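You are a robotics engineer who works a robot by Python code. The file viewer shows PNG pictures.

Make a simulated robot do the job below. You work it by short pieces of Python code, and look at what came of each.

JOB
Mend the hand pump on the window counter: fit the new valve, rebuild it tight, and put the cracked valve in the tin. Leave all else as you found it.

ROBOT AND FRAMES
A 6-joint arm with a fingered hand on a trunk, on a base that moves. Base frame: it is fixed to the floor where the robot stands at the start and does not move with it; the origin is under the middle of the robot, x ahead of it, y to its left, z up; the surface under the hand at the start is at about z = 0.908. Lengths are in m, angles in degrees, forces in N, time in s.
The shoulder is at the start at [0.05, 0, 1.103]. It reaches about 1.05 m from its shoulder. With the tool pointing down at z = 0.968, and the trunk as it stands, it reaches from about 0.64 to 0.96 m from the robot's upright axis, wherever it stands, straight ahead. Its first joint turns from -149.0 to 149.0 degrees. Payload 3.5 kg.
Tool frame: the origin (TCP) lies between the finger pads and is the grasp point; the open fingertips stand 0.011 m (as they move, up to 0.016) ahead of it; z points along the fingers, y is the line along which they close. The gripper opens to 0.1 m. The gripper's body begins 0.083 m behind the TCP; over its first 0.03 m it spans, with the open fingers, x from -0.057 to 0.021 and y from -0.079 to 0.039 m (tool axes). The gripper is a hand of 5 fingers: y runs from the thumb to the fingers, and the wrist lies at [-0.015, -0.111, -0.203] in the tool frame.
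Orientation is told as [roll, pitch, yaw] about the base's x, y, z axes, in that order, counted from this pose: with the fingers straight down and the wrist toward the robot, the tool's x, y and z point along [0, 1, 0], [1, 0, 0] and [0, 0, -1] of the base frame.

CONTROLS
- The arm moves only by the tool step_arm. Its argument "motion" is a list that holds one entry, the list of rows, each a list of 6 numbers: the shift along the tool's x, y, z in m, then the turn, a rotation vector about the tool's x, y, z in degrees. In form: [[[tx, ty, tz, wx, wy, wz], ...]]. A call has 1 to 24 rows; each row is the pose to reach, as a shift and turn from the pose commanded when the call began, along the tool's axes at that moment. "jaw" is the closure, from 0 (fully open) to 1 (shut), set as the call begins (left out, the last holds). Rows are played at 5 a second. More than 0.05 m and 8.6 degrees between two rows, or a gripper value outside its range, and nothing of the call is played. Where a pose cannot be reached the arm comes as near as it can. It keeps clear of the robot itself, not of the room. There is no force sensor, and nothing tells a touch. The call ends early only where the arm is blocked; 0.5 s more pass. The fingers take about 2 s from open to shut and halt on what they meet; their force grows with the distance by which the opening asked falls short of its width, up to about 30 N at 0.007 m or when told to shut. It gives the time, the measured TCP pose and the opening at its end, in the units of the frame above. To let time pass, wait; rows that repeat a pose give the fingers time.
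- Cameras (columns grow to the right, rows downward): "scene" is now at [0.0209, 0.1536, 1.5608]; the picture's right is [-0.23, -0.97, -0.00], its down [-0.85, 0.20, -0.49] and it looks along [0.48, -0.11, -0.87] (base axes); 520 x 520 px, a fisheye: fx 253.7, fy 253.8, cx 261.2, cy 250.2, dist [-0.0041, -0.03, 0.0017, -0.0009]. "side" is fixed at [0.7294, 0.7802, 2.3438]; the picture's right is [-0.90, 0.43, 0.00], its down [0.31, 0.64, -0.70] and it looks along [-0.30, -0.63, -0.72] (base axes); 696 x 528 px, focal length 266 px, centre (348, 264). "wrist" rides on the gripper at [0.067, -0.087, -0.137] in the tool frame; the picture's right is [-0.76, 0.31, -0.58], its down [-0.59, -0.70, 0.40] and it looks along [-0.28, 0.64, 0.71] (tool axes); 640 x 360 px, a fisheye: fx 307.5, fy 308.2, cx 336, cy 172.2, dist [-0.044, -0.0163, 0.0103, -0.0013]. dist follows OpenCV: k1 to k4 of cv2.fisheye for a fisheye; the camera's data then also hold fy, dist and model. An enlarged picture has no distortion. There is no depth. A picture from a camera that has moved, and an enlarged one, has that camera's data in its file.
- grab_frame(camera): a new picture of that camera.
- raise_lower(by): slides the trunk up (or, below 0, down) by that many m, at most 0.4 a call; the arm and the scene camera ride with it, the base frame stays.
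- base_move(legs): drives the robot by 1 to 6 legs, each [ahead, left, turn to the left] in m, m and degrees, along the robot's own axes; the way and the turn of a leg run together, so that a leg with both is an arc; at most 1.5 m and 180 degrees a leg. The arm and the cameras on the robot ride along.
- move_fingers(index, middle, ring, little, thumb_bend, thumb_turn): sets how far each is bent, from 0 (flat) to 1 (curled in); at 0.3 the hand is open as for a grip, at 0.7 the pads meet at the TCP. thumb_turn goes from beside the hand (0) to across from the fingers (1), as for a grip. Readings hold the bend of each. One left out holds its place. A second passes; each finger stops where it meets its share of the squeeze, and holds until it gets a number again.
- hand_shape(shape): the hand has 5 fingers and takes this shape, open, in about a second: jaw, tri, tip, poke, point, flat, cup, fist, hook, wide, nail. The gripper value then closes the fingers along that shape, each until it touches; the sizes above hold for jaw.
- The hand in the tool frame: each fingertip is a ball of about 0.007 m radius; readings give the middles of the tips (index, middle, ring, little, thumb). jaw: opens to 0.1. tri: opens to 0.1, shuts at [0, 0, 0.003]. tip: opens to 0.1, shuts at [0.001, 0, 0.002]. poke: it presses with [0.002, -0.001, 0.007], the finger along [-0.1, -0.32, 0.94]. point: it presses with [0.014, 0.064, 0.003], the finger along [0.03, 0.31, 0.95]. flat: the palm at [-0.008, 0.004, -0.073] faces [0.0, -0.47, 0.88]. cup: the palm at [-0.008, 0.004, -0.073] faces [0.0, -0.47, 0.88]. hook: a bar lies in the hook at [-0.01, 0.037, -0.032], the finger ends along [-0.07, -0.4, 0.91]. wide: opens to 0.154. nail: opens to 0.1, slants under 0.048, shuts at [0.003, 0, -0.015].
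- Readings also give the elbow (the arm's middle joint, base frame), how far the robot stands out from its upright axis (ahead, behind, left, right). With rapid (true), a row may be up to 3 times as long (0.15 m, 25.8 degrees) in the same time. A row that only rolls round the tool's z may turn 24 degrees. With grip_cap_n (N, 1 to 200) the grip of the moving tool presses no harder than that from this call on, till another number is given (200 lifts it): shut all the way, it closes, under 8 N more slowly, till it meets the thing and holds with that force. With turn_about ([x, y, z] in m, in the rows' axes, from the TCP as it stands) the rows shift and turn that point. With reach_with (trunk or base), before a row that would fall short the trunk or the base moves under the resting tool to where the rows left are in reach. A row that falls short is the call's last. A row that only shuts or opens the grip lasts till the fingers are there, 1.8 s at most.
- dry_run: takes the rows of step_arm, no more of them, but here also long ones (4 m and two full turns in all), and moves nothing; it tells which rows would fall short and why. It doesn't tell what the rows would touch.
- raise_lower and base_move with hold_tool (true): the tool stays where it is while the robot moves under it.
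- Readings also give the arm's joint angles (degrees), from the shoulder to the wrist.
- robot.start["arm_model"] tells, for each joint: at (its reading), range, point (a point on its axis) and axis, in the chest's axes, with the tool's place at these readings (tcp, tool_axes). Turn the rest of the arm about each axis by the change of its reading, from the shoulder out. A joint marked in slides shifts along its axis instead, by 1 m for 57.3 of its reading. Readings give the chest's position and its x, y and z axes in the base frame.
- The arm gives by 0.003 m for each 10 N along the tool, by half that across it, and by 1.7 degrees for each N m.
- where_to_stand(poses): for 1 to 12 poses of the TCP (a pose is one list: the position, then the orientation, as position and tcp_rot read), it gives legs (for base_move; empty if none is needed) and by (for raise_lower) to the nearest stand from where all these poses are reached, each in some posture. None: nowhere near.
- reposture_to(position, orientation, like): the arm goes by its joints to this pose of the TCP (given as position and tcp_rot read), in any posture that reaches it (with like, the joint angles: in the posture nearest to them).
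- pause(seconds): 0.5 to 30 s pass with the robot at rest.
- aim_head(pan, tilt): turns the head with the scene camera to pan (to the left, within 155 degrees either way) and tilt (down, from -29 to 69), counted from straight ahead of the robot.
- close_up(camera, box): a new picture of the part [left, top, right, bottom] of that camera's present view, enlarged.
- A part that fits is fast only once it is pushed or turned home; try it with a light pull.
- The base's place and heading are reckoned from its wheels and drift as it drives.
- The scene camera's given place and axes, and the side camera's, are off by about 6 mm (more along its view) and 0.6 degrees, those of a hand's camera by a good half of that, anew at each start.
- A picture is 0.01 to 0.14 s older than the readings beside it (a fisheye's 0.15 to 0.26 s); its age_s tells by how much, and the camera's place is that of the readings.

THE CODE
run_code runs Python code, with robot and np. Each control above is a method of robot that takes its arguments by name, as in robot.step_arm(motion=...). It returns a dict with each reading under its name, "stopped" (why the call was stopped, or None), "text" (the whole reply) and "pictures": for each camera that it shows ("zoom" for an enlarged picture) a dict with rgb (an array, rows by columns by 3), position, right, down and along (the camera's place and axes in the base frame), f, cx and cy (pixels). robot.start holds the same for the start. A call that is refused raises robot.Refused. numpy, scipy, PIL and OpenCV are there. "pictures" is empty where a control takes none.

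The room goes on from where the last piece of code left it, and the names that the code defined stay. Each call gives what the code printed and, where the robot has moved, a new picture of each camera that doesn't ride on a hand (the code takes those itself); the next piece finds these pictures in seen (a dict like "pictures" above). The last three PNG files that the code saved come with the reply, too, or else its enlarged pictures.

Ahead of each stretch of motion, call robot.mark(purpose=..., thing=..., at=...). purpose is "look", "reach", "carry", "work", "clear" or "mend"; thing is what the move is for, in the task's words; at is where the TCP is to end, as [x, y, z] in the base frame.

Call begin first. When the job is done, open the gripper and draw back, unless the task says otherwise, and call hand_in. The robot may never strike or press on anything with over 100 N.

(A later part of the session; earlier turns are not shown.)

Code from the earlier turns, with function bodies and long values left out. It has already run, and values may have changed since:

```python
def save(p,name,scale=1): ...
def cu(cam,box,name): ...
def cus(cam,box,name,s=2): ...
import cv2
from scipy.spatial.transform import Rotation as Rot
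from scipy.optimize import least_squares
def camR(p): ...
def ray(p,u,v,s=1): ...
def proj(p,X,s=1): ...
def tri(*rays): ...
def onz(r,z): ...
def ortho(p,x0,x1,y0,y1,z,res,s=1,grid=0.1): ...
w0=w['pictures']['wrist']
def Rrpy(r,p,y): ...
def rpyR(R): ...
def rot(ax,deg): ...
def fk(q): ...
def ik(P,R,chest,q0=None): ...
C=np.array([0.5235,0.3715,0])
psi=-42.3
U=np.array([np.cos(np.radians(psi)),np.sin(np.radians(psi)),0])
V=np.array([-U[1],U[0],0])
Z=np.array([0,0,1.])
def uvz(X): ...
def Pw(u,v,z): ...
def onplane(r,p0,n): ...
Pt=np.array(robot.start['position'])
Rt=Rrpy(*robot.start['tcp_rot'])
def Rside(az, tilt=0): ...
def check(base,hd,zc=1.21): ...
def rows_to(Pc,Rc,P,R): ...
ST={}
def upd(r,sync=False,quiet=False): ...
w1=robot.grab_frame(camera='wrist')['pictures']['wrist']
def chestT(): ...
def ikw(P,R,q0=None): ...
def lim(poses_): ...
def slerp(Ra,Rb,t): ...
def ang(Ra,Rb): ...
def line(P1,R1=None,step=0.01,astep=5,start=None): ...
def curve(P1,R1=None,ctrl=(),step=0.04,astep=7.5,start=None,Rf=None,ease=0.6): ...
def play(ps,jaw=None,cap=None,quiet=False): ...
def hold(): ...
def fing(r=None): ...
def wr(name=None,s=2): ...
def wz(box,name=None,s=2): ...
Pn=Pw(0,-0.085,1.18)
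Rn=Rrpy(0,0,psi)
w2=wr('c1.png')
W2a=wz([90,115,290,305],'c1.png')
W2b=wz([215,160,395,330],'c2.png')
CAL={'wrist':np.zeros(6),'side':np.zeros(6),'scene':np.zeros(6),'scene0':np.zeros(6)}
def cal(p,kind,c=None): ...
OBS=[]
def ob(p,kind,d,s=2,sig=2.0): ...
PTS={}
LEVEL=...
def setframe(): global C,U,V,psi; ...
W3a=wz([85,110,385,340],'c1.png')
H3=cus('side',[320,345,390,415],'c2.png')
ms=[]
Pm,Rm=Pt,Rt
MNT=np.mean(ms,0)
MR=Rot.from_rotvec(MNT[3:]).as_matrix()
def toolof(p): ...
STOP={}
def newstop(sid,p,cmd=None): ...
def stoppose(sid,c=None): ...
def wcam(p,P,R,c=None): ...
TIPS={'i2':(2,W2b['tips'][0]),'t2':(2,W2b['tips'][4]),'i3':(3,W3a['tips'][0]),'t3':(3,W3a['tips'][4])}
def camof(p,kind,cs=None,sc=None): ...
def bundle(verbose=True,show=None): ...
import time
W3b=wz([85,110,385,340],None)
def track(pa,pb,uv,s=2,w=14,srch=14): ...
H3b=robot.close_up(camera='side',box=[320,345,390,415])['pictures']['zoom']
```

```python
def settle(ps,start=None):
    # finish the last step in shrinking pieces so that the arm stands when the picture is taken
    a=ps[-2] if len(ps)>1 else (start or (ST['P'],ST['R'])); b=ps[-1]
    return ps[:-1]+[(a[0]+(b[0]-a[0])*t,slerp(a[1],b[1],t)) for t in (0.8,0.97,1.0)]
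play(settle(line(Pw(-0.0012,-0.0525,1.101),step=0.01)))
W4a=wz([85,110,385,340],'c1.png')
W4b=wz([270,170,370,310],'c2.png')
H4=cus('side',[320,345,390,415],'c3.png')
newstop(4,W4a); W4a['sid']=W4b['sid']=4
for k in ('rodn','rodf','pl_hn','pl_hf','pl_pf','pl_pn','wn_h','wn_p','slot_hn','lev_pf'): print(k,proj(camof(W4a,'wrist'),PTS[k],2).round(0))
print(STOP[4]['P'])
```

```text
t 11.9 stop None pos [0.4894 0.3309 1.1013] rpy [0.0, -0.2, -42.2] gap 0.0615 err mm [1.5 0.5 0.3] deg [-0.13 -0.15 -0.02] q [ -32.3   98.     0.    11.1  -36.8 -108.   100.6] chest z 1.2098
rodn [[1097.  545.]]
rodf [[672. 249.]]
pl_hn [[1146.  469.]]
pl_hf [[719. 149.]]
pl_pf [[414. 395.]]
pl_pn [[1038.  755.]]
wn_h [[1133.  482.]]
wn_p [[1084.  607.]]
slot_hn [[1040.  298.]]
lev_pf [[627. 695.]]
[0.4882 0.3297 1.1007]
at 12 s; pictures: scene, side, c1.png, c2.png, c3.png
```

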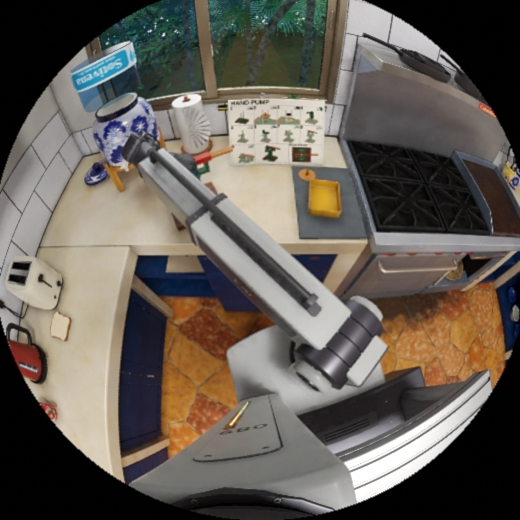

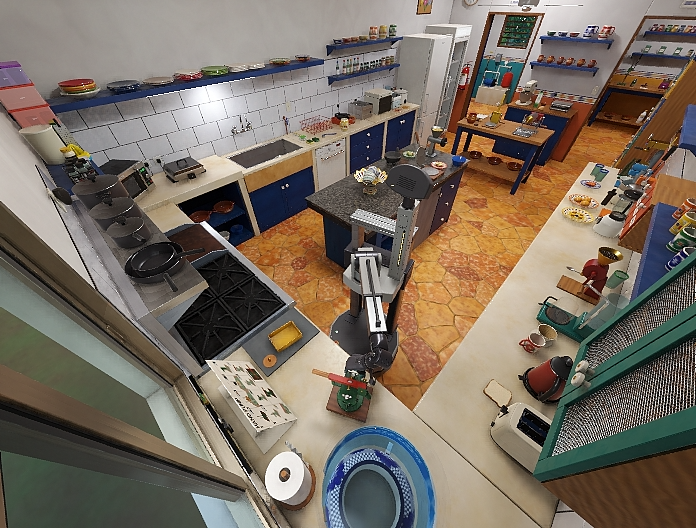

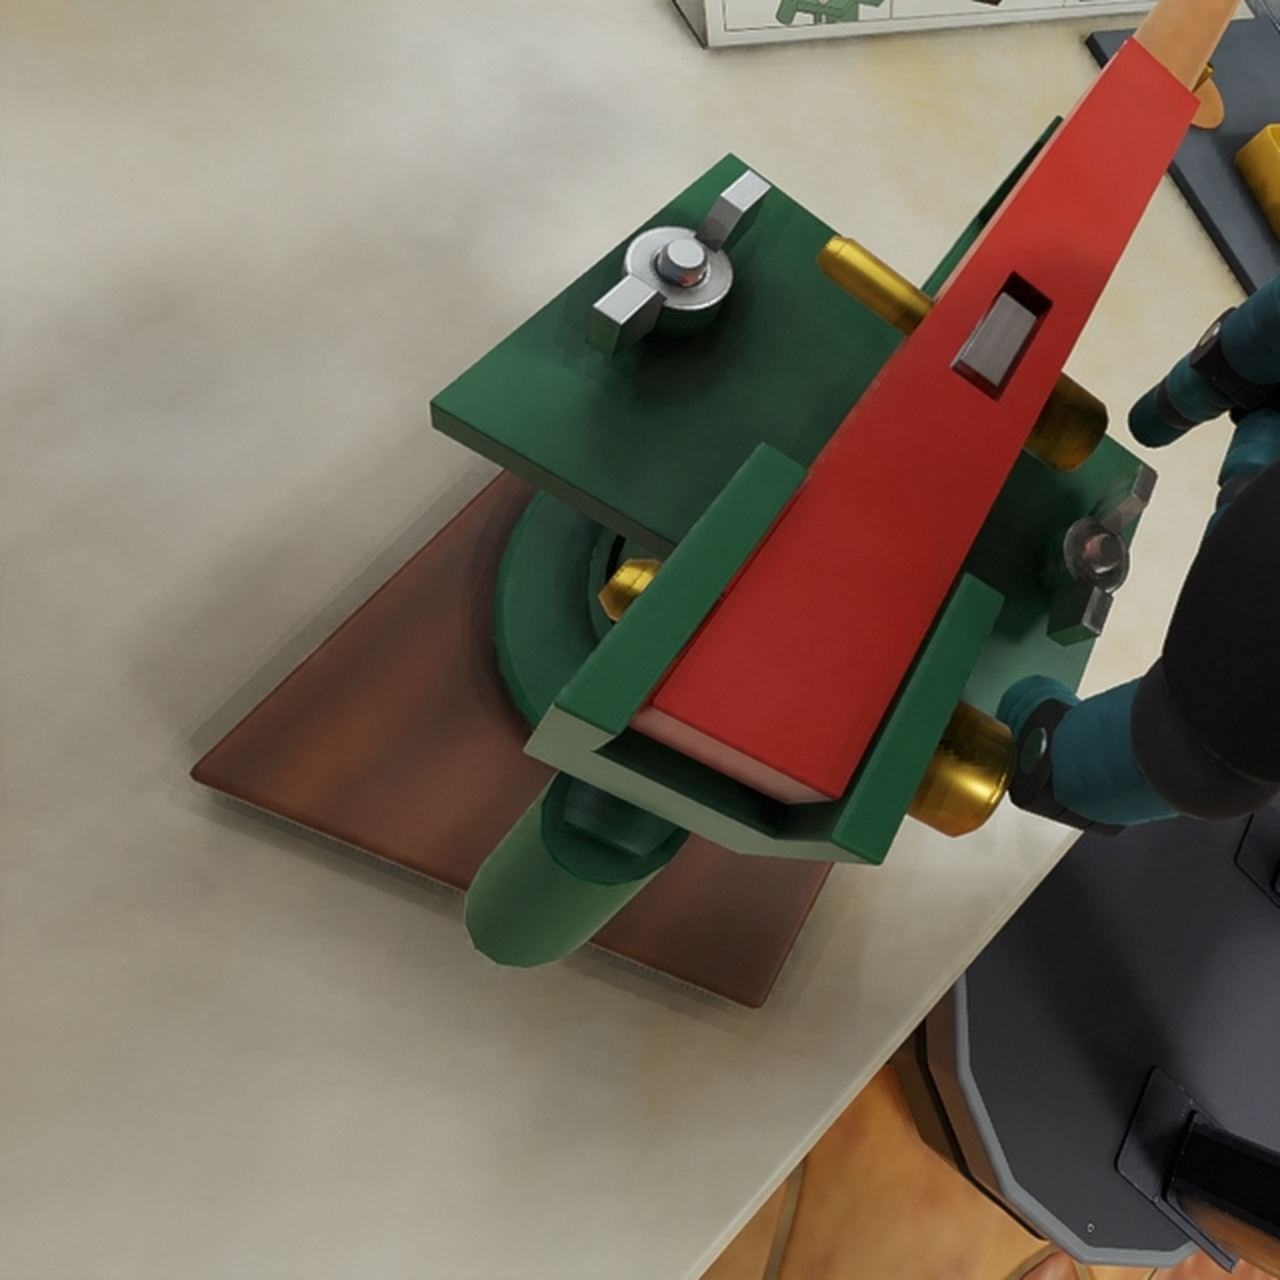

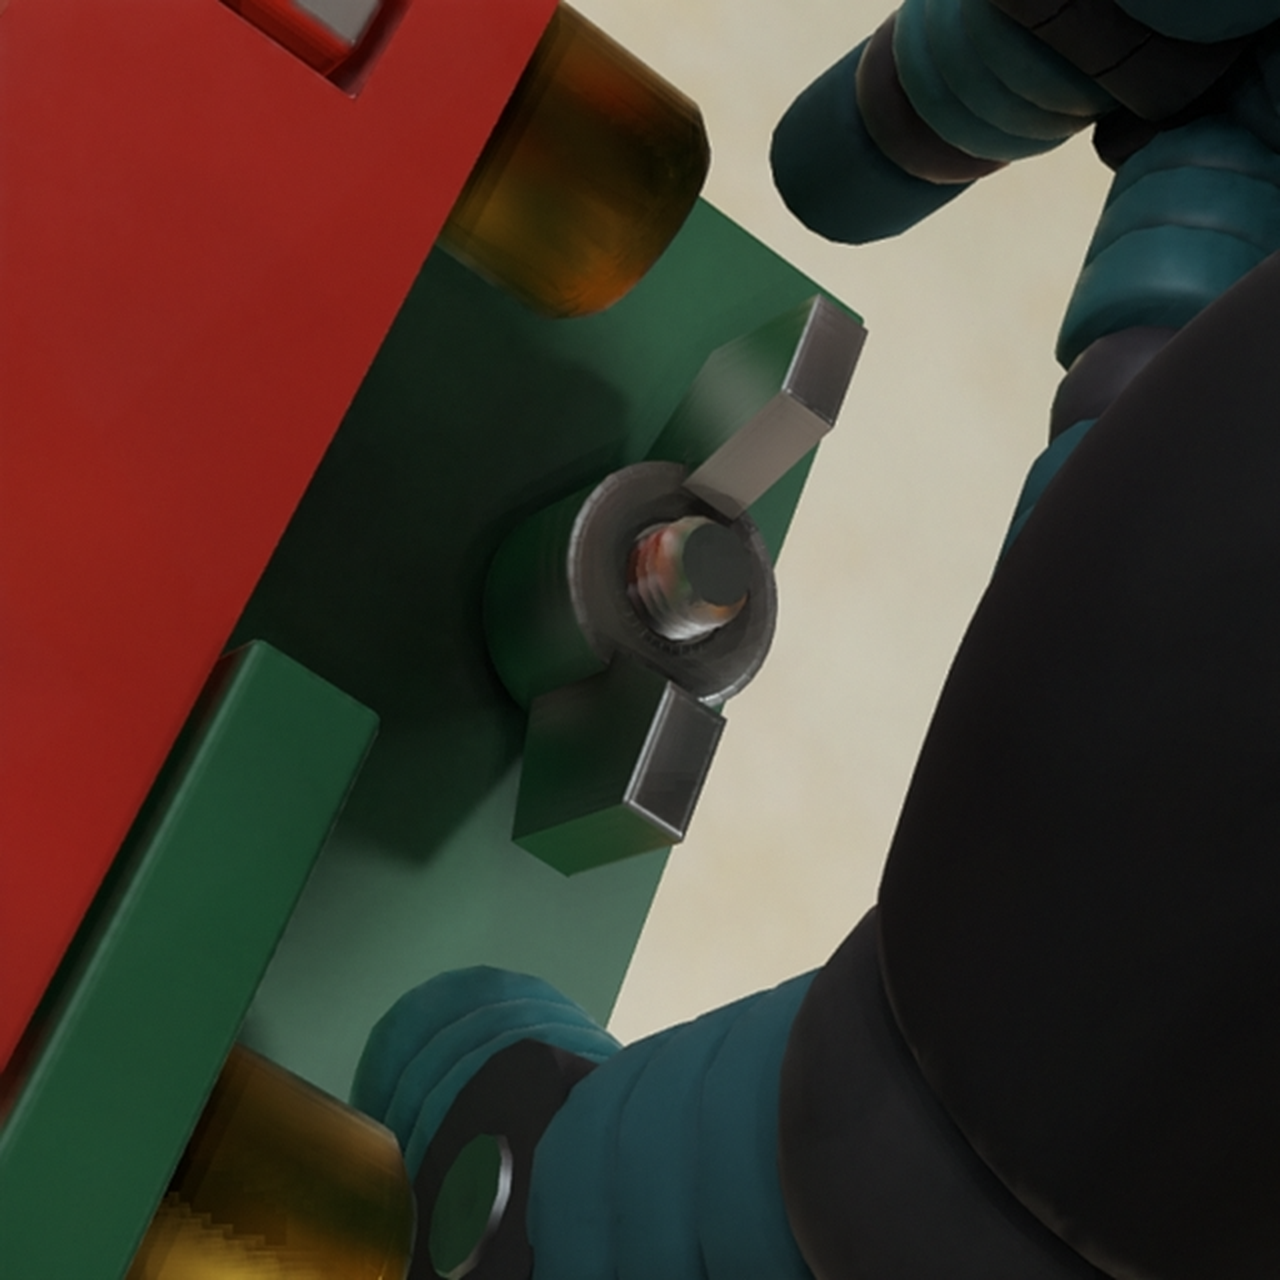

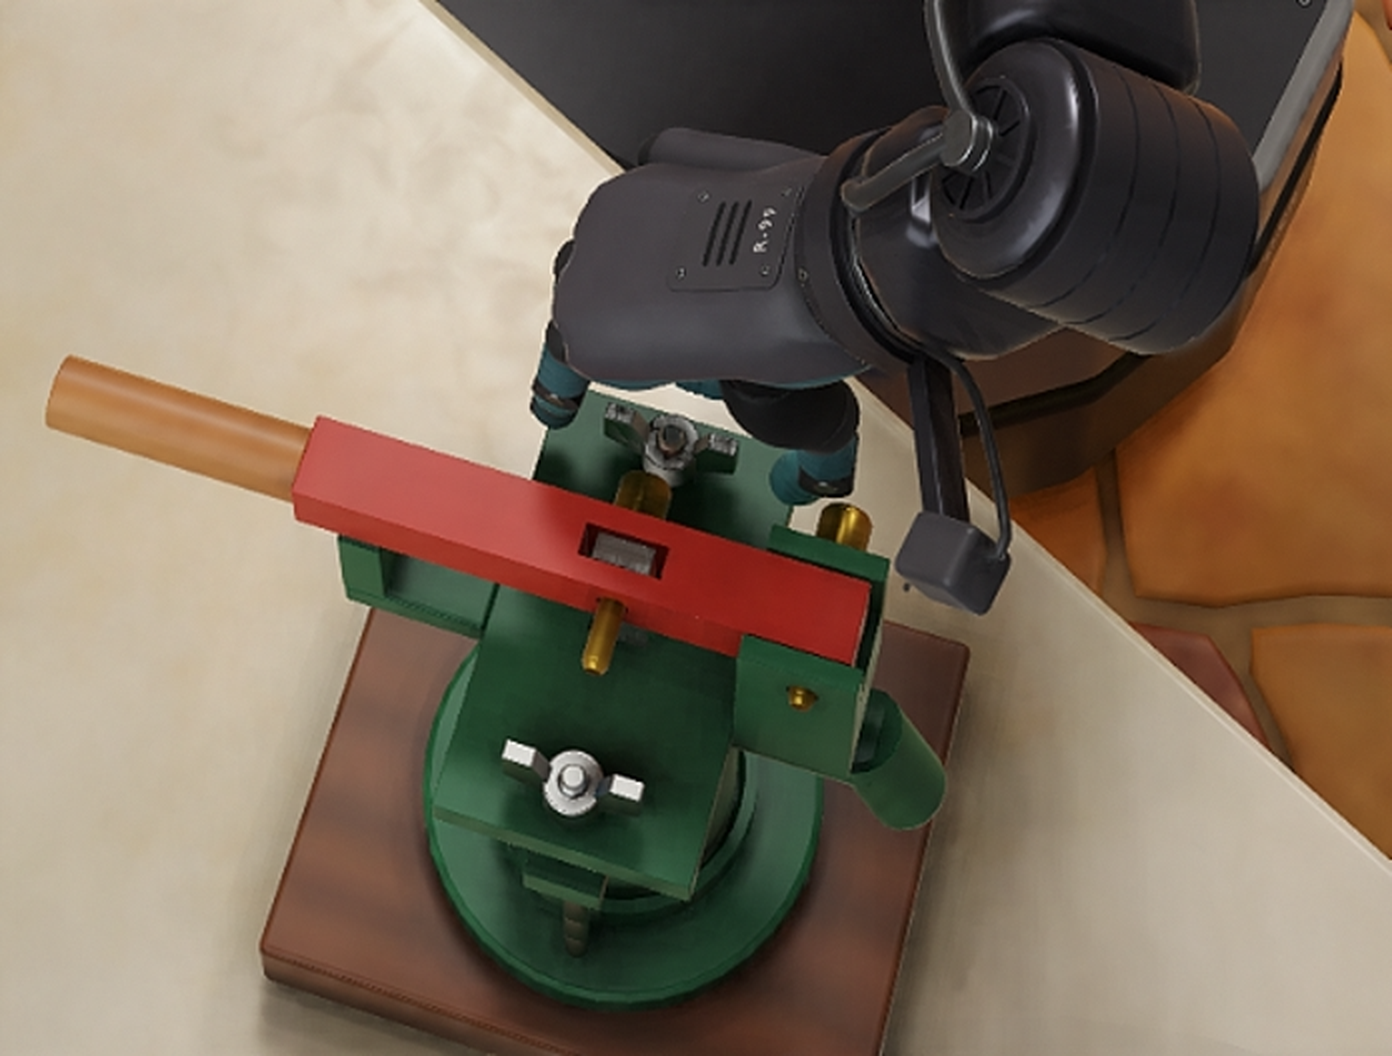

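```python
import inspect
STOP[4]['P']=(STOP[4]['P']+ST['Pm'])/2
for sid,p in (('2s',w2),('3s',W3a)):
    STOP[sid]=dict(P=p['tool'][0],R=p['tool'][1],cmd=STOP[int(sid[0])]['cmd'],c=np.zeros(6))
TIPS.update({'i2s':('2s',TIPS['i2'][1]),'t2s':('2s',TIPS['t2'][1]),'i3s':('3s',TIPS['i3'][1]),'t3s':('3s',TIPS['t3'][1]),'i4':(4,W4a['tips'][0]),'t4':(4,W4a['tips'][4])})
OBS[:]=[(o[0],o[1],o[2]+'s',*o[3:]) if (o[1]=='side' and o[2] in('i2','t2','i3','t3')) else o for o in OBS]
OBS[:]=[o for o in OBS if not (o[1]=='side' and o[2] in('lev_hf','lev_pf'))]
STOP[2]['loose']=STOP[3]['loose']=STOP[1]['loose']=5
ob(W4a,'wrist',{'lev_hn':(1199,99),'lev_hf':(1130,37),'lev_pf':(650,702),'lev_pn':(838,798),'pl_hf':(730,152),'pl_pf':(430,402),'rodf':(686,254),'slot_hn':(1054,292),'slot_pf':(950,367),'forkn':(881,864),'base_pn':(760,1005),'base_pf':(192,773),'wf_h':(746,190),'wf_p':(625,300),'cardl':(708,48),'mat2':(1090,34)},sig=2)
ob(W4b,'wrist',{'rodn':(716,560),'wn_h':(826,360),'wn_p':(675,762)},sig=4)
ob(W4b,'wrist',{'i4':(853,160)},sig=6); ob(W4b,'wrist',{'t4':(490,1105)},sig=20)
ob(H4,'side',{'i4':(552,408),'t4':(794,483)},sig=2.5)
def bundle(verbose=True,show=None):
    names=sorted({o[2] for o in OBS if o[2] not in TIPS}); kinds=list(CAL); sids=list(STOP)
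    for k in names:
        if k not in PTS: PTS[k]=tri(*[ray(camof(o[0],o[1]),*o[3],o[4]) for o in OBS if o[2]==k])[0]
    pri={'wrist':(0.003,0.006),'side':(0.008,0.012),'scene':(0.006,0.01),'scene0':(0.008,0.012)}
    groups={}
    for o in OBS: groups.setdefault((id(o[0]),o[1],o[4]),[]).append(o)
    nk=6*len(kinds); ns=nk+6*len(sids)
    def f(x,det=False):
        cs={k:x[6*i:6*i+6] for i,k in enumerate(kinds)}; sc={k:x[nk+6*i:nk+6*i+6] for i,k in enumerate(sids)}
        X=dict(zip(names,x[ns:].reshape(-1,3)))
        for k,(sid,t) in TIPS.items():
            P,R=stoppose(sid,sc[sid]); X[k]=P+R@t
        out=[];d=[]
        for g in groups.values():
            p,kind,s=g[0][0],g[0][1],g[0][4]
            e=proj(camof(p,kind,cs,sc),np.array([X[o[2]] for o in g]),s)-np.array([o[3] for o in g])
            out.append((e/np.array([o[5] for o in g])[:,None]).ravel())
            if det: d+=[(kind,p.get('sid'),o[2],ee.round(1)) for o,ee in zip(g,e) if np.abs(ee).max()>2*o[5]]
        for k in kinds: out.append(np.r_[cs[k][:3]/pri[k][0],cs[k][3:]/pri[k][1]])
        for k in sids: out.append(np.r_[sc[k][:3]/0.0006,sc[k][3:]/0.002]/STOP[k].get('loose',1))
        for a,b in LEVEL: out.append([(X[a][2]-X[b][2])/0.0004])
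        return d if det else np.concatenate(out)
    x0=np.r_[np.concatenate([CAL[k] for k in kinds]),np.concatenate([STOP[k]['c'] for k in sids]),np.concatenate([PTS[k] for k in names])]
    sol=least_squares(f,x0,loss='soft_l1',x_scale=0.001,max_nfev=25)
    for i,k in enumerate(kinds): CAL[k]=sol.x[6*i:6*i+6]
    for i,k in enumerate(sids): STOP[k]['c']=sol.x[nk+6*i:nk+6*i+6]
    PTS.update(dict(zip(names,sol.x[ns:].reshape(-1,3))))
    sd=np.sqrt(np.diag(np.linalg.inv(sol.jac.T@sol.jac)))
    print('cost',sol.cost,'outliers',f(sol.x,True))
    if verbose:
        for k in kinds: print(k,(CAL[k][:3]*1000).round(1),np.degrees(CAL[k][3:]).round(2))
        for k in sids:
            P,R=stoppose(k); print('stop',k,'corr',(STOP[k]['c'][:3]*1000).round(1),np.degrees(STOP[k]['c'][3:]).round(2),'vs cmd',((P-STOP[k]['cmd'][0])*1000).round(1),np.degrees(Rot.from_matrix(R@STOP[k]['cmd'][1].T).as_rotvec()).round(2))
        for i,k in enumerate(names):
            if show is None or k in show: print(k,(uvz(PTS[k])*1000).round(1),(sd[ns+3*i:ns+3*i+3]*1000).round(1))
bundle(show=['rodn','rodf','pl_hn','wn_h','wn_p','wf_h','wf_p','cardl','stem','mat2','base_pn','lev_hn'])
P,R=stoppose(4)
for k in ('rodn','wn_h','wn_p'): print(k,'in tool',(R.T@(PTS[k]-P)*1000).round(1))
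c=camof(W4b,'wrist')
for k,uv in {'out_top':(626,802),'out_low':(512,838),'in_top':(668,682),'h_out_top':(818,296),'h_out_low':(708,352),'h_in_top':(783,390),'h_in_low':(683,487)}.items():
    print(k,(uvz(onplane(ray(c,*uv,2),PTS['rodn']+0.0023*V,V))*1000).round(1))
```

```text
cost 30.799672416424563 outliers [('wrist', 4, 'slot_hn', array([0.1, 8.8]))]
wrist [ 2.2 -1.8 -3.4] [ 0.02  0.24 -0.07]
side [12.1  0.1  2.3] [ 0.35 -0.65  0.09]
scene [ 3.  -8.9 -1.5] [-0.15 -0.32  0.63]
scene0 [ 2.7 -5.8 -1. ] [-0.06 -0.48  0.29]
stop 1 corr [-0.4 -0.9  0.4] [-0.15  0.02  0.13] vs cmd [-0.4 -0.9  0.4] [-0.15  0.02  0.13]
stop 2 corr [-0.9 -1.  -1.3] [-0.21  0.29 -0.02] vs cmd [ 0.6  0.2 -1.1] [-0.3   0.1   0.16]
stop 3 corr [-0.3 -1.3  4.9] [-0.13  0.06  0.14] vs cmd [ 1.4 -0.5  3.2] [-0.36 -0.02 -0.  ]
stop 4 corr [ 0.2  0.  -0.1] [ 0.   -0.01 -0.03] vs cmd [ 1.1 -0.1 -0.1] [-0.21 -0.14  0.05]
stop 2s corr [-0.4 -0.1  0.1] [-0. -0. -0.] vs cmd [ 1.   0.3 -0.8] [-0.14 -0.15  0.1 ]
stop 3s corr [ 0.2  0.2 -0.1] [0. 0. 0.] vs cmd [ 1.5  0.2 -0.7] [-0.21 -0.08 -0.01]
base_pn [-97.9 -79.5 930.2] [0.9 1.1 1.8]
cardl [219.1 158.1 905. ] [1.8 1.5 2.2]
lev_hn [  98.9  -12.8 1136.6] [0.7 0.9 1.2]
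mat2 [455.   19.7 912.6] [2.4 2.2 2.5]
pl_hn [  39.1  -66.9 1079.8] [0.6 0.9 1.3]
rodf [  -0.5   50.3 1098.3] [0.8 0.8 1.3]
rodn [  -0.4  -53.  1098.4] [0.6 0.8 1.3]
stem [483.4 -60.6 941.3] [2.2 2.2 2.4]
wf_h [  16.    50.3 1103.3] [0.9 0.8 1.6]
wf_p [ -16.7   50.4 1102.5] [0.8 0.8 1.6]
wn_h [  15.8  -53.2 1103.3] [0.6 0.8 1.2]
wn_p [ -17.   -53.1 1103.2] [0.6 0.8 1.3]
rodn in tool [-1.1 -0.   2.6]
wn_h in tool [-1.3 16.2 -2.4]
wn_p in tool [ -1.3 -16.6  -2.3]
out_top [ -21.5  -50.7 1103.7]
out_low [ -21.2  -50.7 1089.3]
in_top [ -12.6  -50.7 1103.1]
h_out_top [  19.9  -50.7 1103.4]
h_out_low [  20.5  -50.7 1088.7]
h_in_top [  11.2  -50.7 1103.6]
h_in_low [   6.   -50.7 1093.8]
at 12 s; pictures: none, as the robot has not moved
```

```python
NN=Pw(-0.0012,-0.0538,0)   # near nut axis, in commanded coordinates
robot.mark(purpose='work',thing='near wing nut',at=(NN+1.101*Z).tolist())
play(line(NN+1.101*Z),jaw=1.0,cap=25); fing()
Wa=wz([270,170,370,310],'c1.png',1)
if 0.034<ST['r']['finger_gap']<0.045:
    play(settle(line(NN+1.101*Z,Rrpy(0,0,psi+14),astep=3.5))); fing()
    Wb=wz([270,170,370,310],'c2.png',1)
    Hb=cus('side',[320,345,390,415],'c3.png',1.5)
    for uv in [(262,948),(968,645),(573,775),(318,418)]: print(uv,track(H4,Hb,uv).round(1))
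```

```text
t 12.6 stop None pos [0.488  0.3308 1.1007] rpy [0.0, -0.2, -42.2] gap 0.0515 err mm [ 1.   1.3 -0.3] deg [-0.13 -0.15 -0.02] q [ -32.4   98.     0.    11.   -36.8 -108.   100.7] chest z 1.2098
gap 0.0515 bend [0.51, 0.91, 0.93, 0.96, 0.46, 1.0] tips [[0.1, 30.1, 3.9], [-8.7, -10.7, -33.0], [-23.5, -17.6, -41.2], [-32.8, -16.5, -48.2], [-0.2, -34.6, 3.4]]
at 13 s; pictures: scene, side, c1.png
```

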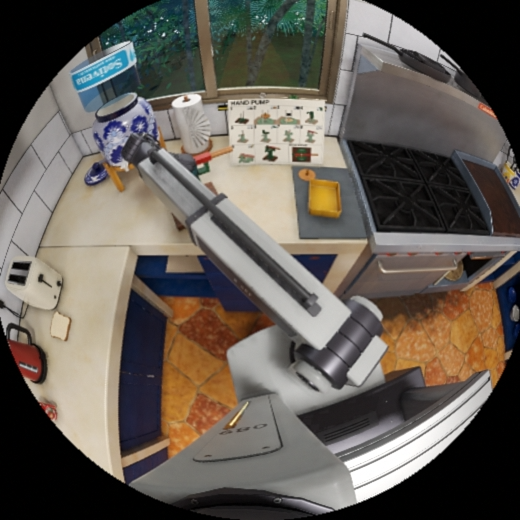

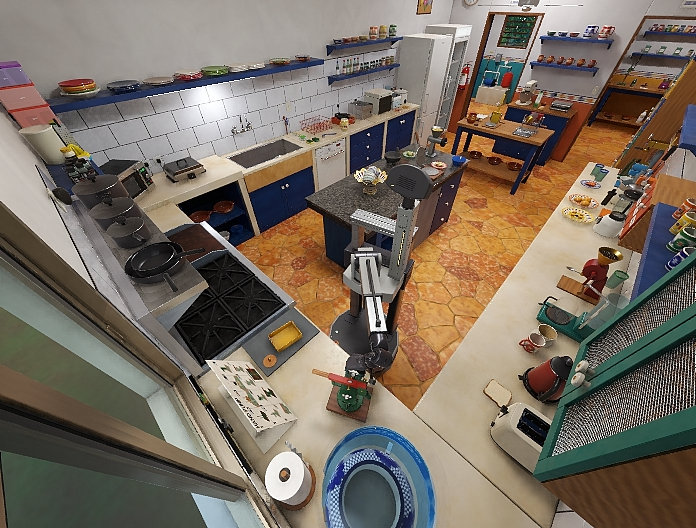

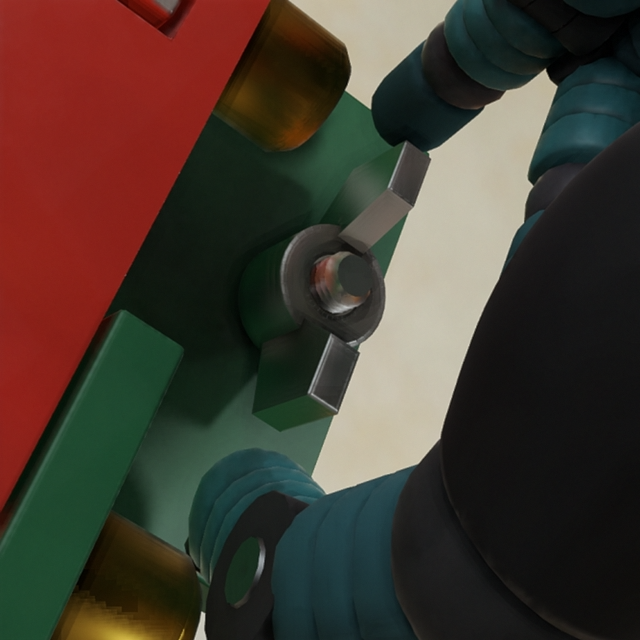

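```python
play(hold(),jaw=1.0); fing()
Wa=wz([270,170,370,310],'c1.png',1)
if 0.034<ST['r']['finger_gap']<0.045:
    play(settle(line(NN+1.101*Z,Rrpy(0,0,psi+14),astep=3.5))); fing()
    Wb=wz([270,170,370,310],'c2.png',1)
    Hb=cus('side',[320,345,390,415],'c3.png',1.5)
    for uv in [(262,948),(968,645),(573,775),(318,418)]: print(uv,track(H4,Hb,uv).round(1))
```

```text
t 14.1 stop None pos [0.4847 0.3349 1.1007] rpy [-0.1, -0.2, -41.8] gap 0.0313 err mm [-2.3  5.4 -0.3] deg [-0.21 -0.08  0.38] q [ -32.6   98.     0.    11.1  -36.6 -108.   100.7] chest z 1.2098
gap 0.0313 bend [0.76, 0.95, 0.96, 0.99, 0.59, 1.0] tips [[4.0, -1.3, -2.8], [-9.0, -13.4, -38.0], [-23.6, -17.9, -45.7], [-32.0, -17.1, -53.4], [0.0, -18.5, 0.7]]
at 14 s; pictures: scene, side, c1.png
```

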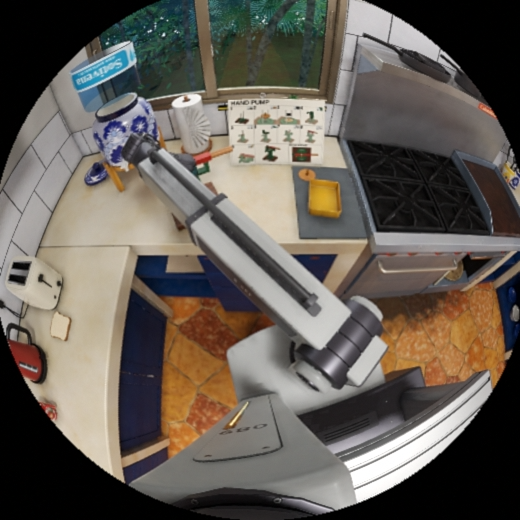

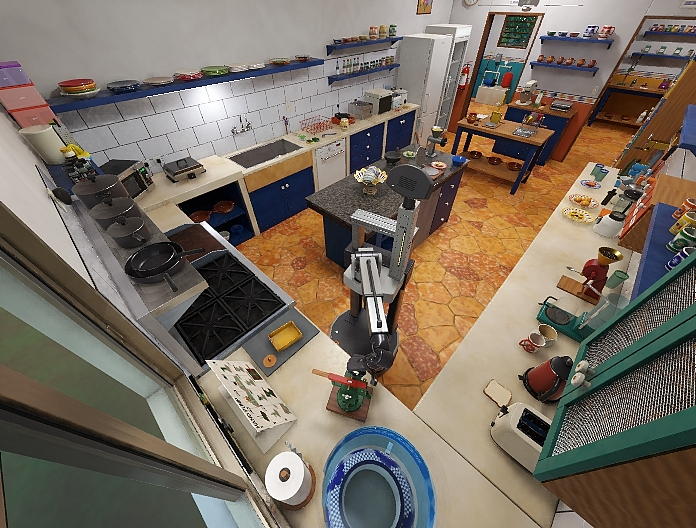

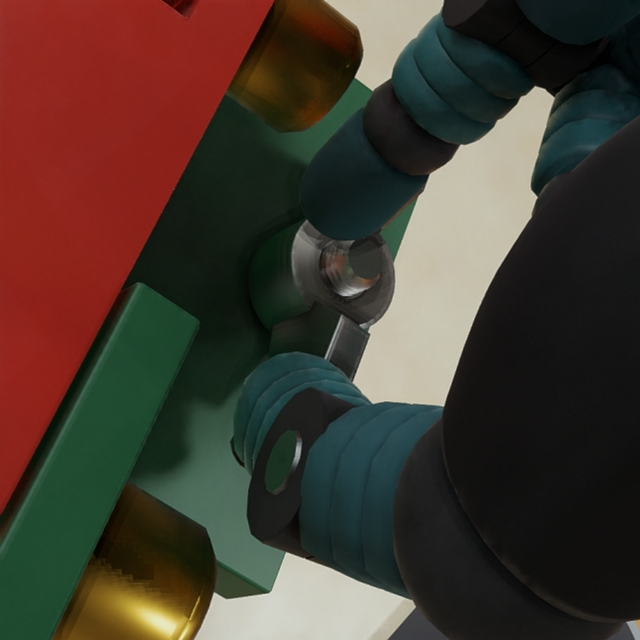

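```python
Hb=cus('side',[320,345,390,415],'c3.png',1.5)
for uv in [(262,948),(968,645),(573,775),(318,418),(435,810)]: print(uv,track(H4,Hb,uv).round(1))
robot.mark(purpose='mend',thing='near wing nut',at=(NN+1.101*Z).tolist())
play(hold(),jaw=0.38); fing()
Wa=wz([270,170,370,310],'c1.png',1)
Hb=cus('side',[320,345,390,415],'c2.png',1.5)
for uv in [(262,948),(968,645),(573,775),(318,418),(435,810)]: print(uv,track(H4,Hb,uv).round(1))
```

```text
(262, 948) [-0.3 -0. ]
(968, 645) [-0.9  0.5]
(573, 775) [-0.5 -0.8]
(318, 418) [-0.4 -0.3]
(435, 810) [-0.3  0.1]
t 17.2 stop None pos [0.4884 0.3288 1.1009] rpy [0.0, -0.3, -42.2] gap 0.063 err mm [ 1.4 -0.7 -0.1] deg [-0.2  -0.22 -0.02] q [ -32.4   98.     0.    11.   -36.8 -108.   100.6] chest z 1.2092
gap 0.063 bend [0.44, 0.91, 0.94, 0.96, 0.43, 1.0] tips [[0.2, 38.0, 3.0], [-8.9, -12.2, -31.6], [-23.4, -15.5, -40.8], [-32.9, -15.7, -48.8], [-0.7, -38.0, 2.2]]
(262, 948) [-28.   23.8]
(968, 645) [ 5.8 -3.5]
(573, 775) [28.   0.1]
(318, 418) [-28.   -2.2]
(435, 810) [28.  -9.2]
at 17 s; pictures: scene, side, c3.png, c1.png, c2.png
```

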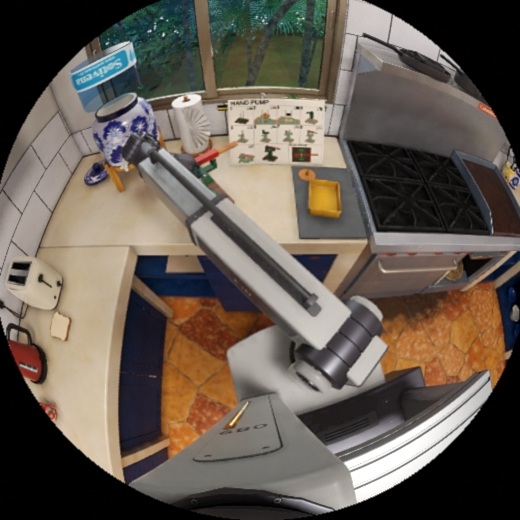

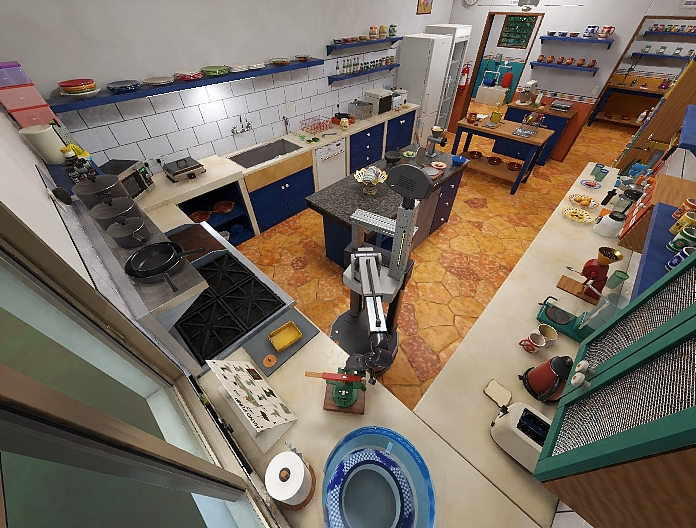

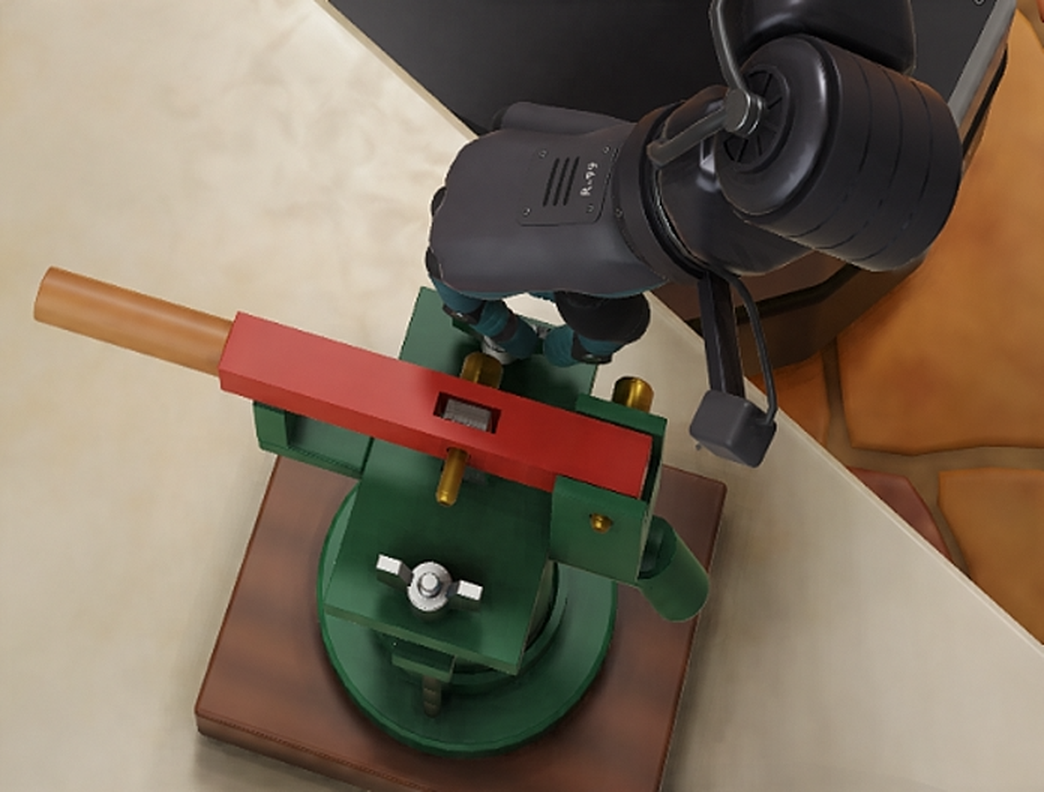

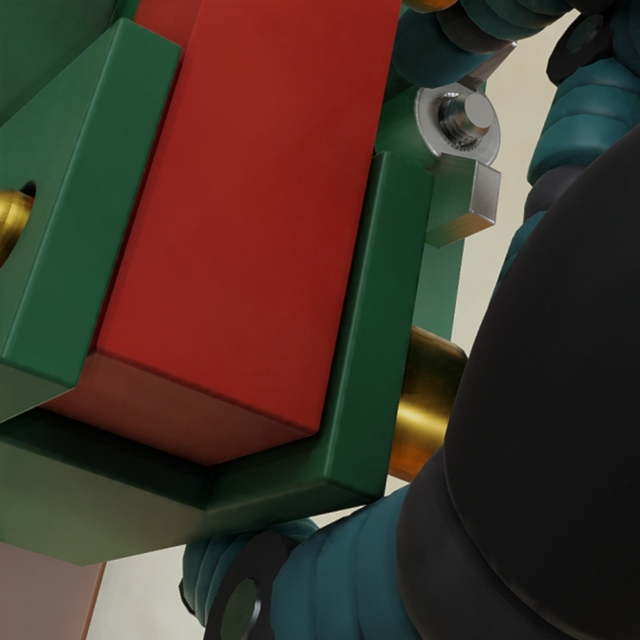

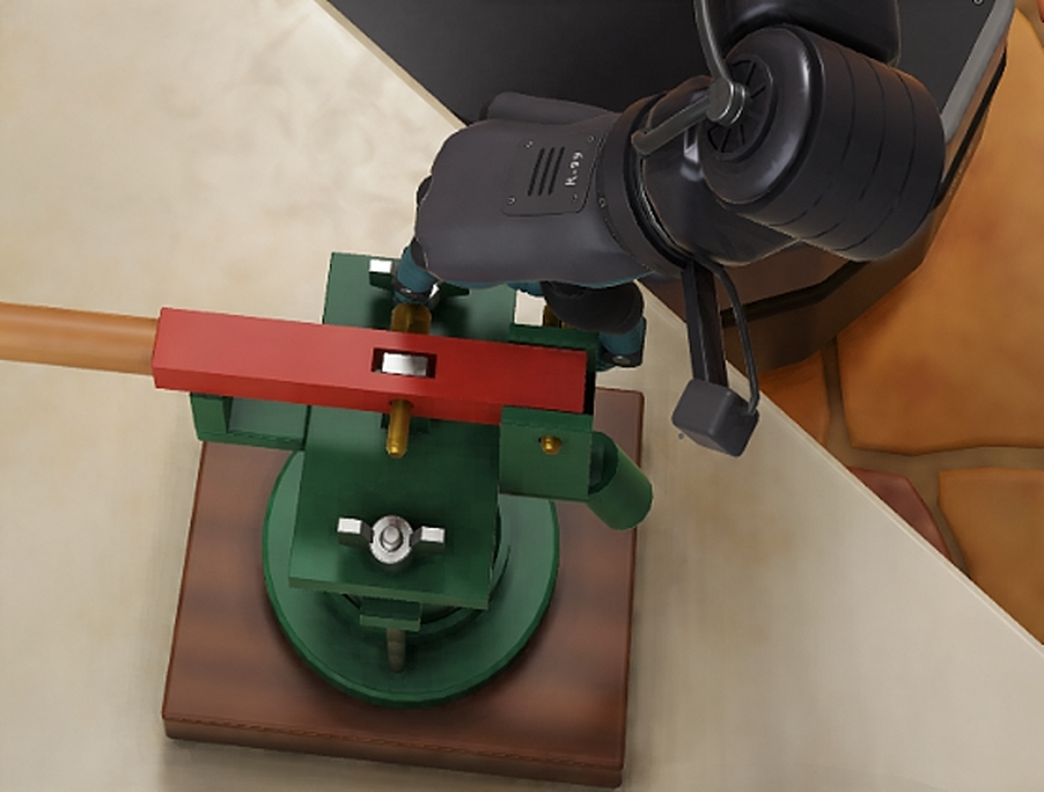

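```python
W5a=wz([85,60,435,355],'c1.png')
H5=cus('side',[320,345,390,415],'c2.png')
S5=cus('scene',[160,130,240,215],'c3.png',1.5)
MODEL={k:uvz(v) for k,v in PTS.items()}
cen=(MODEL['rodn']+MODEL['rodf'])/2; cen[2]=0
MODEL={k:v-cen for k,v in MODEL.items()}
C0=C+cen[0]*U+cen[1]*V; psi0=psi; print(C0,psi0)
print({k:(v*1000).round(1).tolist() for k,v in MODEL.items()})
```

```text
[0.5228 0.3678 0.    ] -42.18272964581336
{'base_hf': [99.5, 78.9, 930.1], 'base_hn': [99.7, -77.3, 930.2], 'base_pf': [-97.9, 78.5, 930.2], 'base_pn': [-97.5, -78.2, 930.2], 'cardl': [219.5, 159.4, 905.0], 'forkn': [-75.4, -19.8, 1137.6], 'lev_hf': [99.2, 11.7, 1136.4], 'lev_hn': [99.3, -11.5, 1136.6], 'lev_pf': [-71.4, 11.9, 1136.4], 'lev_pn': [-71.5, -11.7, 1137.2], 'mat1': [285.2, -315.8, 912.5], 'mat2': [455.4, 21.0, 912.6], 'mat3': [686.0, -95.4, 912.5], 'pl_hf': [39.5, 65.4, 1079.9], 'pl_hn': [39.5, -65.6, 1079.8], 'pl_pf': [-39.4, 65.4, 1079.8], 'pl_pn': [-39.0, -65.6, 1079.7], 'rodf': [-0.1, 51.6, 1098.3], 'rodn': [0.1, -51.6, 1098.4], 'slot_hn': [12.4, -4.6, 1137.0], 'slot_pf': [-12.5, 4.6, 1136.8], 'stem': [483.8, -59.3, 941.3], 'wf_h': [16.4, 51.6, 1103.3], 'wf_p': [-16.3, 51.7, 1102.5], 'wn_h': [16.2, -51.8, 1103.3], 'wn_p': [-16.6, -51.8, 1103.2]}
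at 17 s; pictures: c1.png, c2.png, c3.png
```

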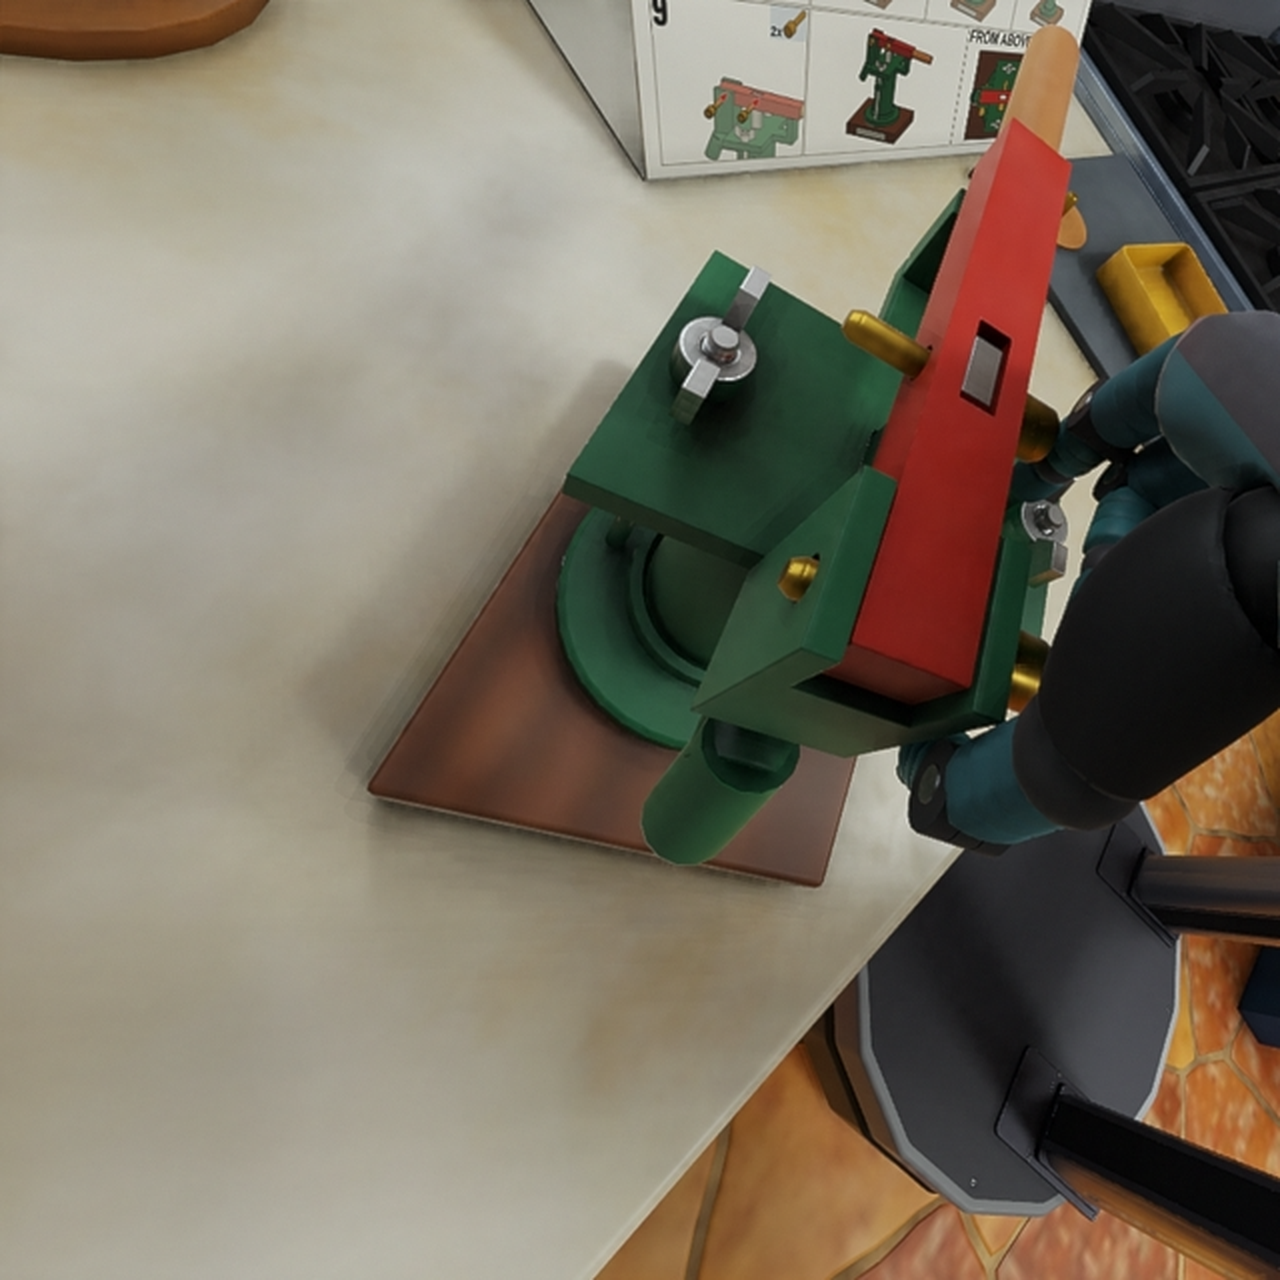

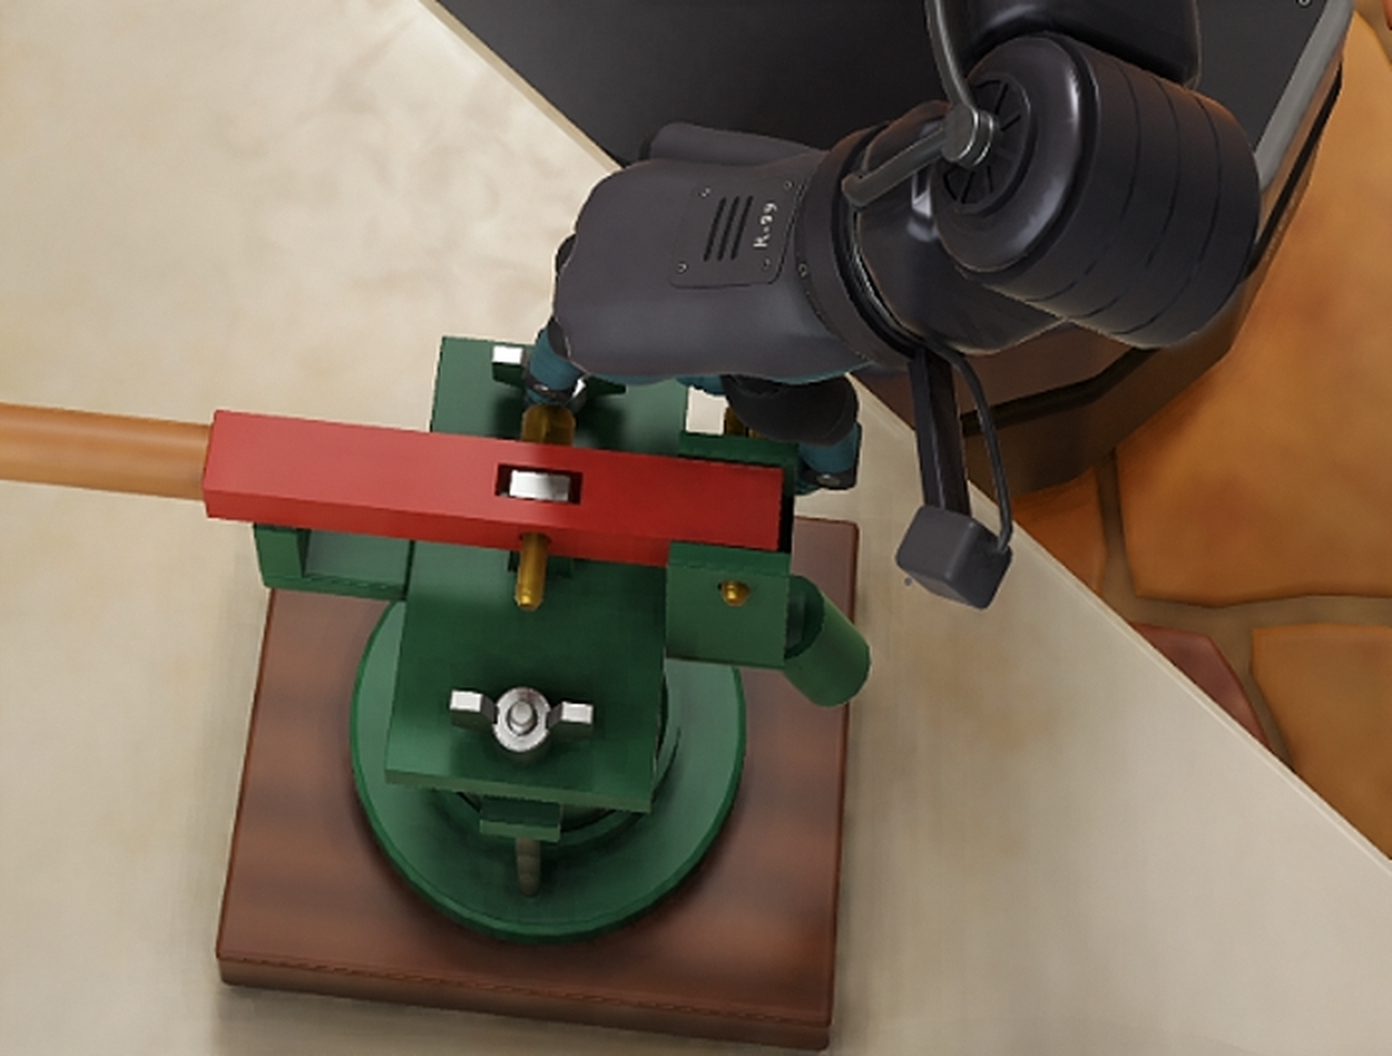

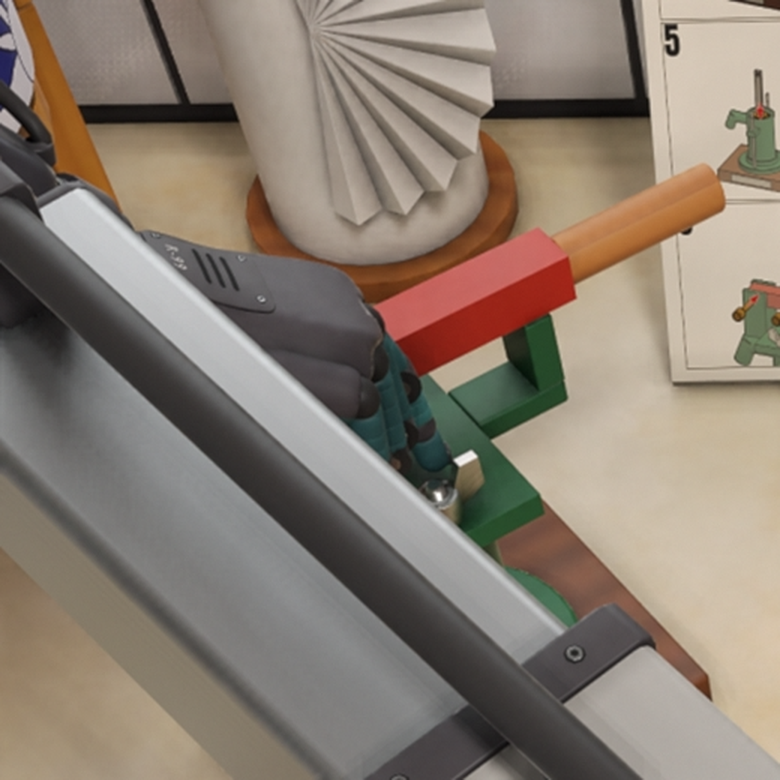

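```python
OFF=np.array([0.0011,0.0,-0.0003]); OFFR=Rot.from_rotvec(np.radians([-0.18,-0.14,0.03])).as_matrix()
def true_pose(): return ST['P']+OFF,OFFR@ST['R']
def wc(p): return wcam(p,*p['T'])
def fitpose(obs,x0,model=None,free=(0,1,2,3,4,5),zref=1.0,verbose=True):
    # obs: list of (cam,dict,s,sig); x=(x,y,dz,rx,ry,yaw)
    model=model or MODEL; x0=np.array(x0,float); free=list(free)
    def T(x,X): return (Rot.from_rotvec(np.radians([x[3],x[4],0])).as_matrix()@rot([0,0,1],x[5])@(X-zref*Z).T).T+np.array([x[0],x[1],zref+x[2]])
    def f(y):
        x=x0.copy(); x[free]=y
        return np.concatenate([((proj(c,T(x,np.array([model[k] for k in d])),s)-np.array(list(d.values())))/sig).ravel() for c,d,s,sig in obs])
    sol=least_squares(f,x0[free],loss='soft_l1',x_scale=np.array([.001,.001,.001,.3,.3,.3])[free]); x=x0.copy(); x[free]=sol.x
    if verbose: print('pose',x.round(4),'rms',np.sqrt(np.mean(sol.fun**2)).round(2),'max',np.abs(sol.fun).max().round(1))
    return x
def setpump(x):
    global C,U,V,psi
    C=np.array([x[0],x[1],0]); psi=x[5]; U=np.array([np.cos(np.radians(psi)),np.sin(np.radians(psi)),0]); V=np.array([-U[1],U[0],0])
W5a['T']=true_pose()
oS=(cal(H5,'side'),{'lev_hn':(216,410),'pl_hn':(442,337),'pl_hf':(386,770),'rodf':(521,713),'lev_pn':(782,467),'base_hf':(217,955),'base_pf':(832,1020),'base_pn':(858,522),'wf_h':(466,701),'wf_p':(577,713),'wn_h':(507,355)},2,2)
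oW=(wc(W5a),{'lev_hn':(1072,166),'lev_hf':(1012,118),'lev_pf':(851,642),'lev_pn':(974,687),'pl_hf':(716,250),'pl_pf':(567,473),'rodf':(725,338),'rodn':(1054,515),'base_pf':(369,789),'base_pn':(821,884),'wf_h':(755,282),'wf_p':(702,378)},2,2)
x0=[0.53,0.34,0,0,0,-32]
fitpose([oS],x0); fitpose([oW],x0); xp=fitpose([oS,oW],x0)
xp=fitpose([oS,oW],x0,free=(0,1,5)); setpump(xp)
P,R=true_pose()
for t in ST['r']['fingertips']: print((uvz(P+R@np.array(t))*1000).round(1))
```

```text
pose [  0.5371   0.3401   0.0026  -0.1448   0.2645 -31.1666] rms 0.49 max 1.6
pose [  0.5366   0.34    -0.0002  -0.0058   0.0142 -31.371 ] rms 0.54 max 1.2
pose [  0.5366   0.3396  -0.0004  -0.0637   0.1187 -31.3132] rms 0.81 max 1.7
pose [  0.5367   0.3398   0.       0.       0.     -31.2852] rms 0.87 max 2.1
[   1.2  -41.1 1097.8]
[ -49.9  -40.5 1132.3]
[ -55.9  -54.1 1141.5]
[ -57.9  -63.4 1149.5]
[ -73.6  -27.6 1098.4]
at 17 s; pictures: none, as the robot has not moved
```

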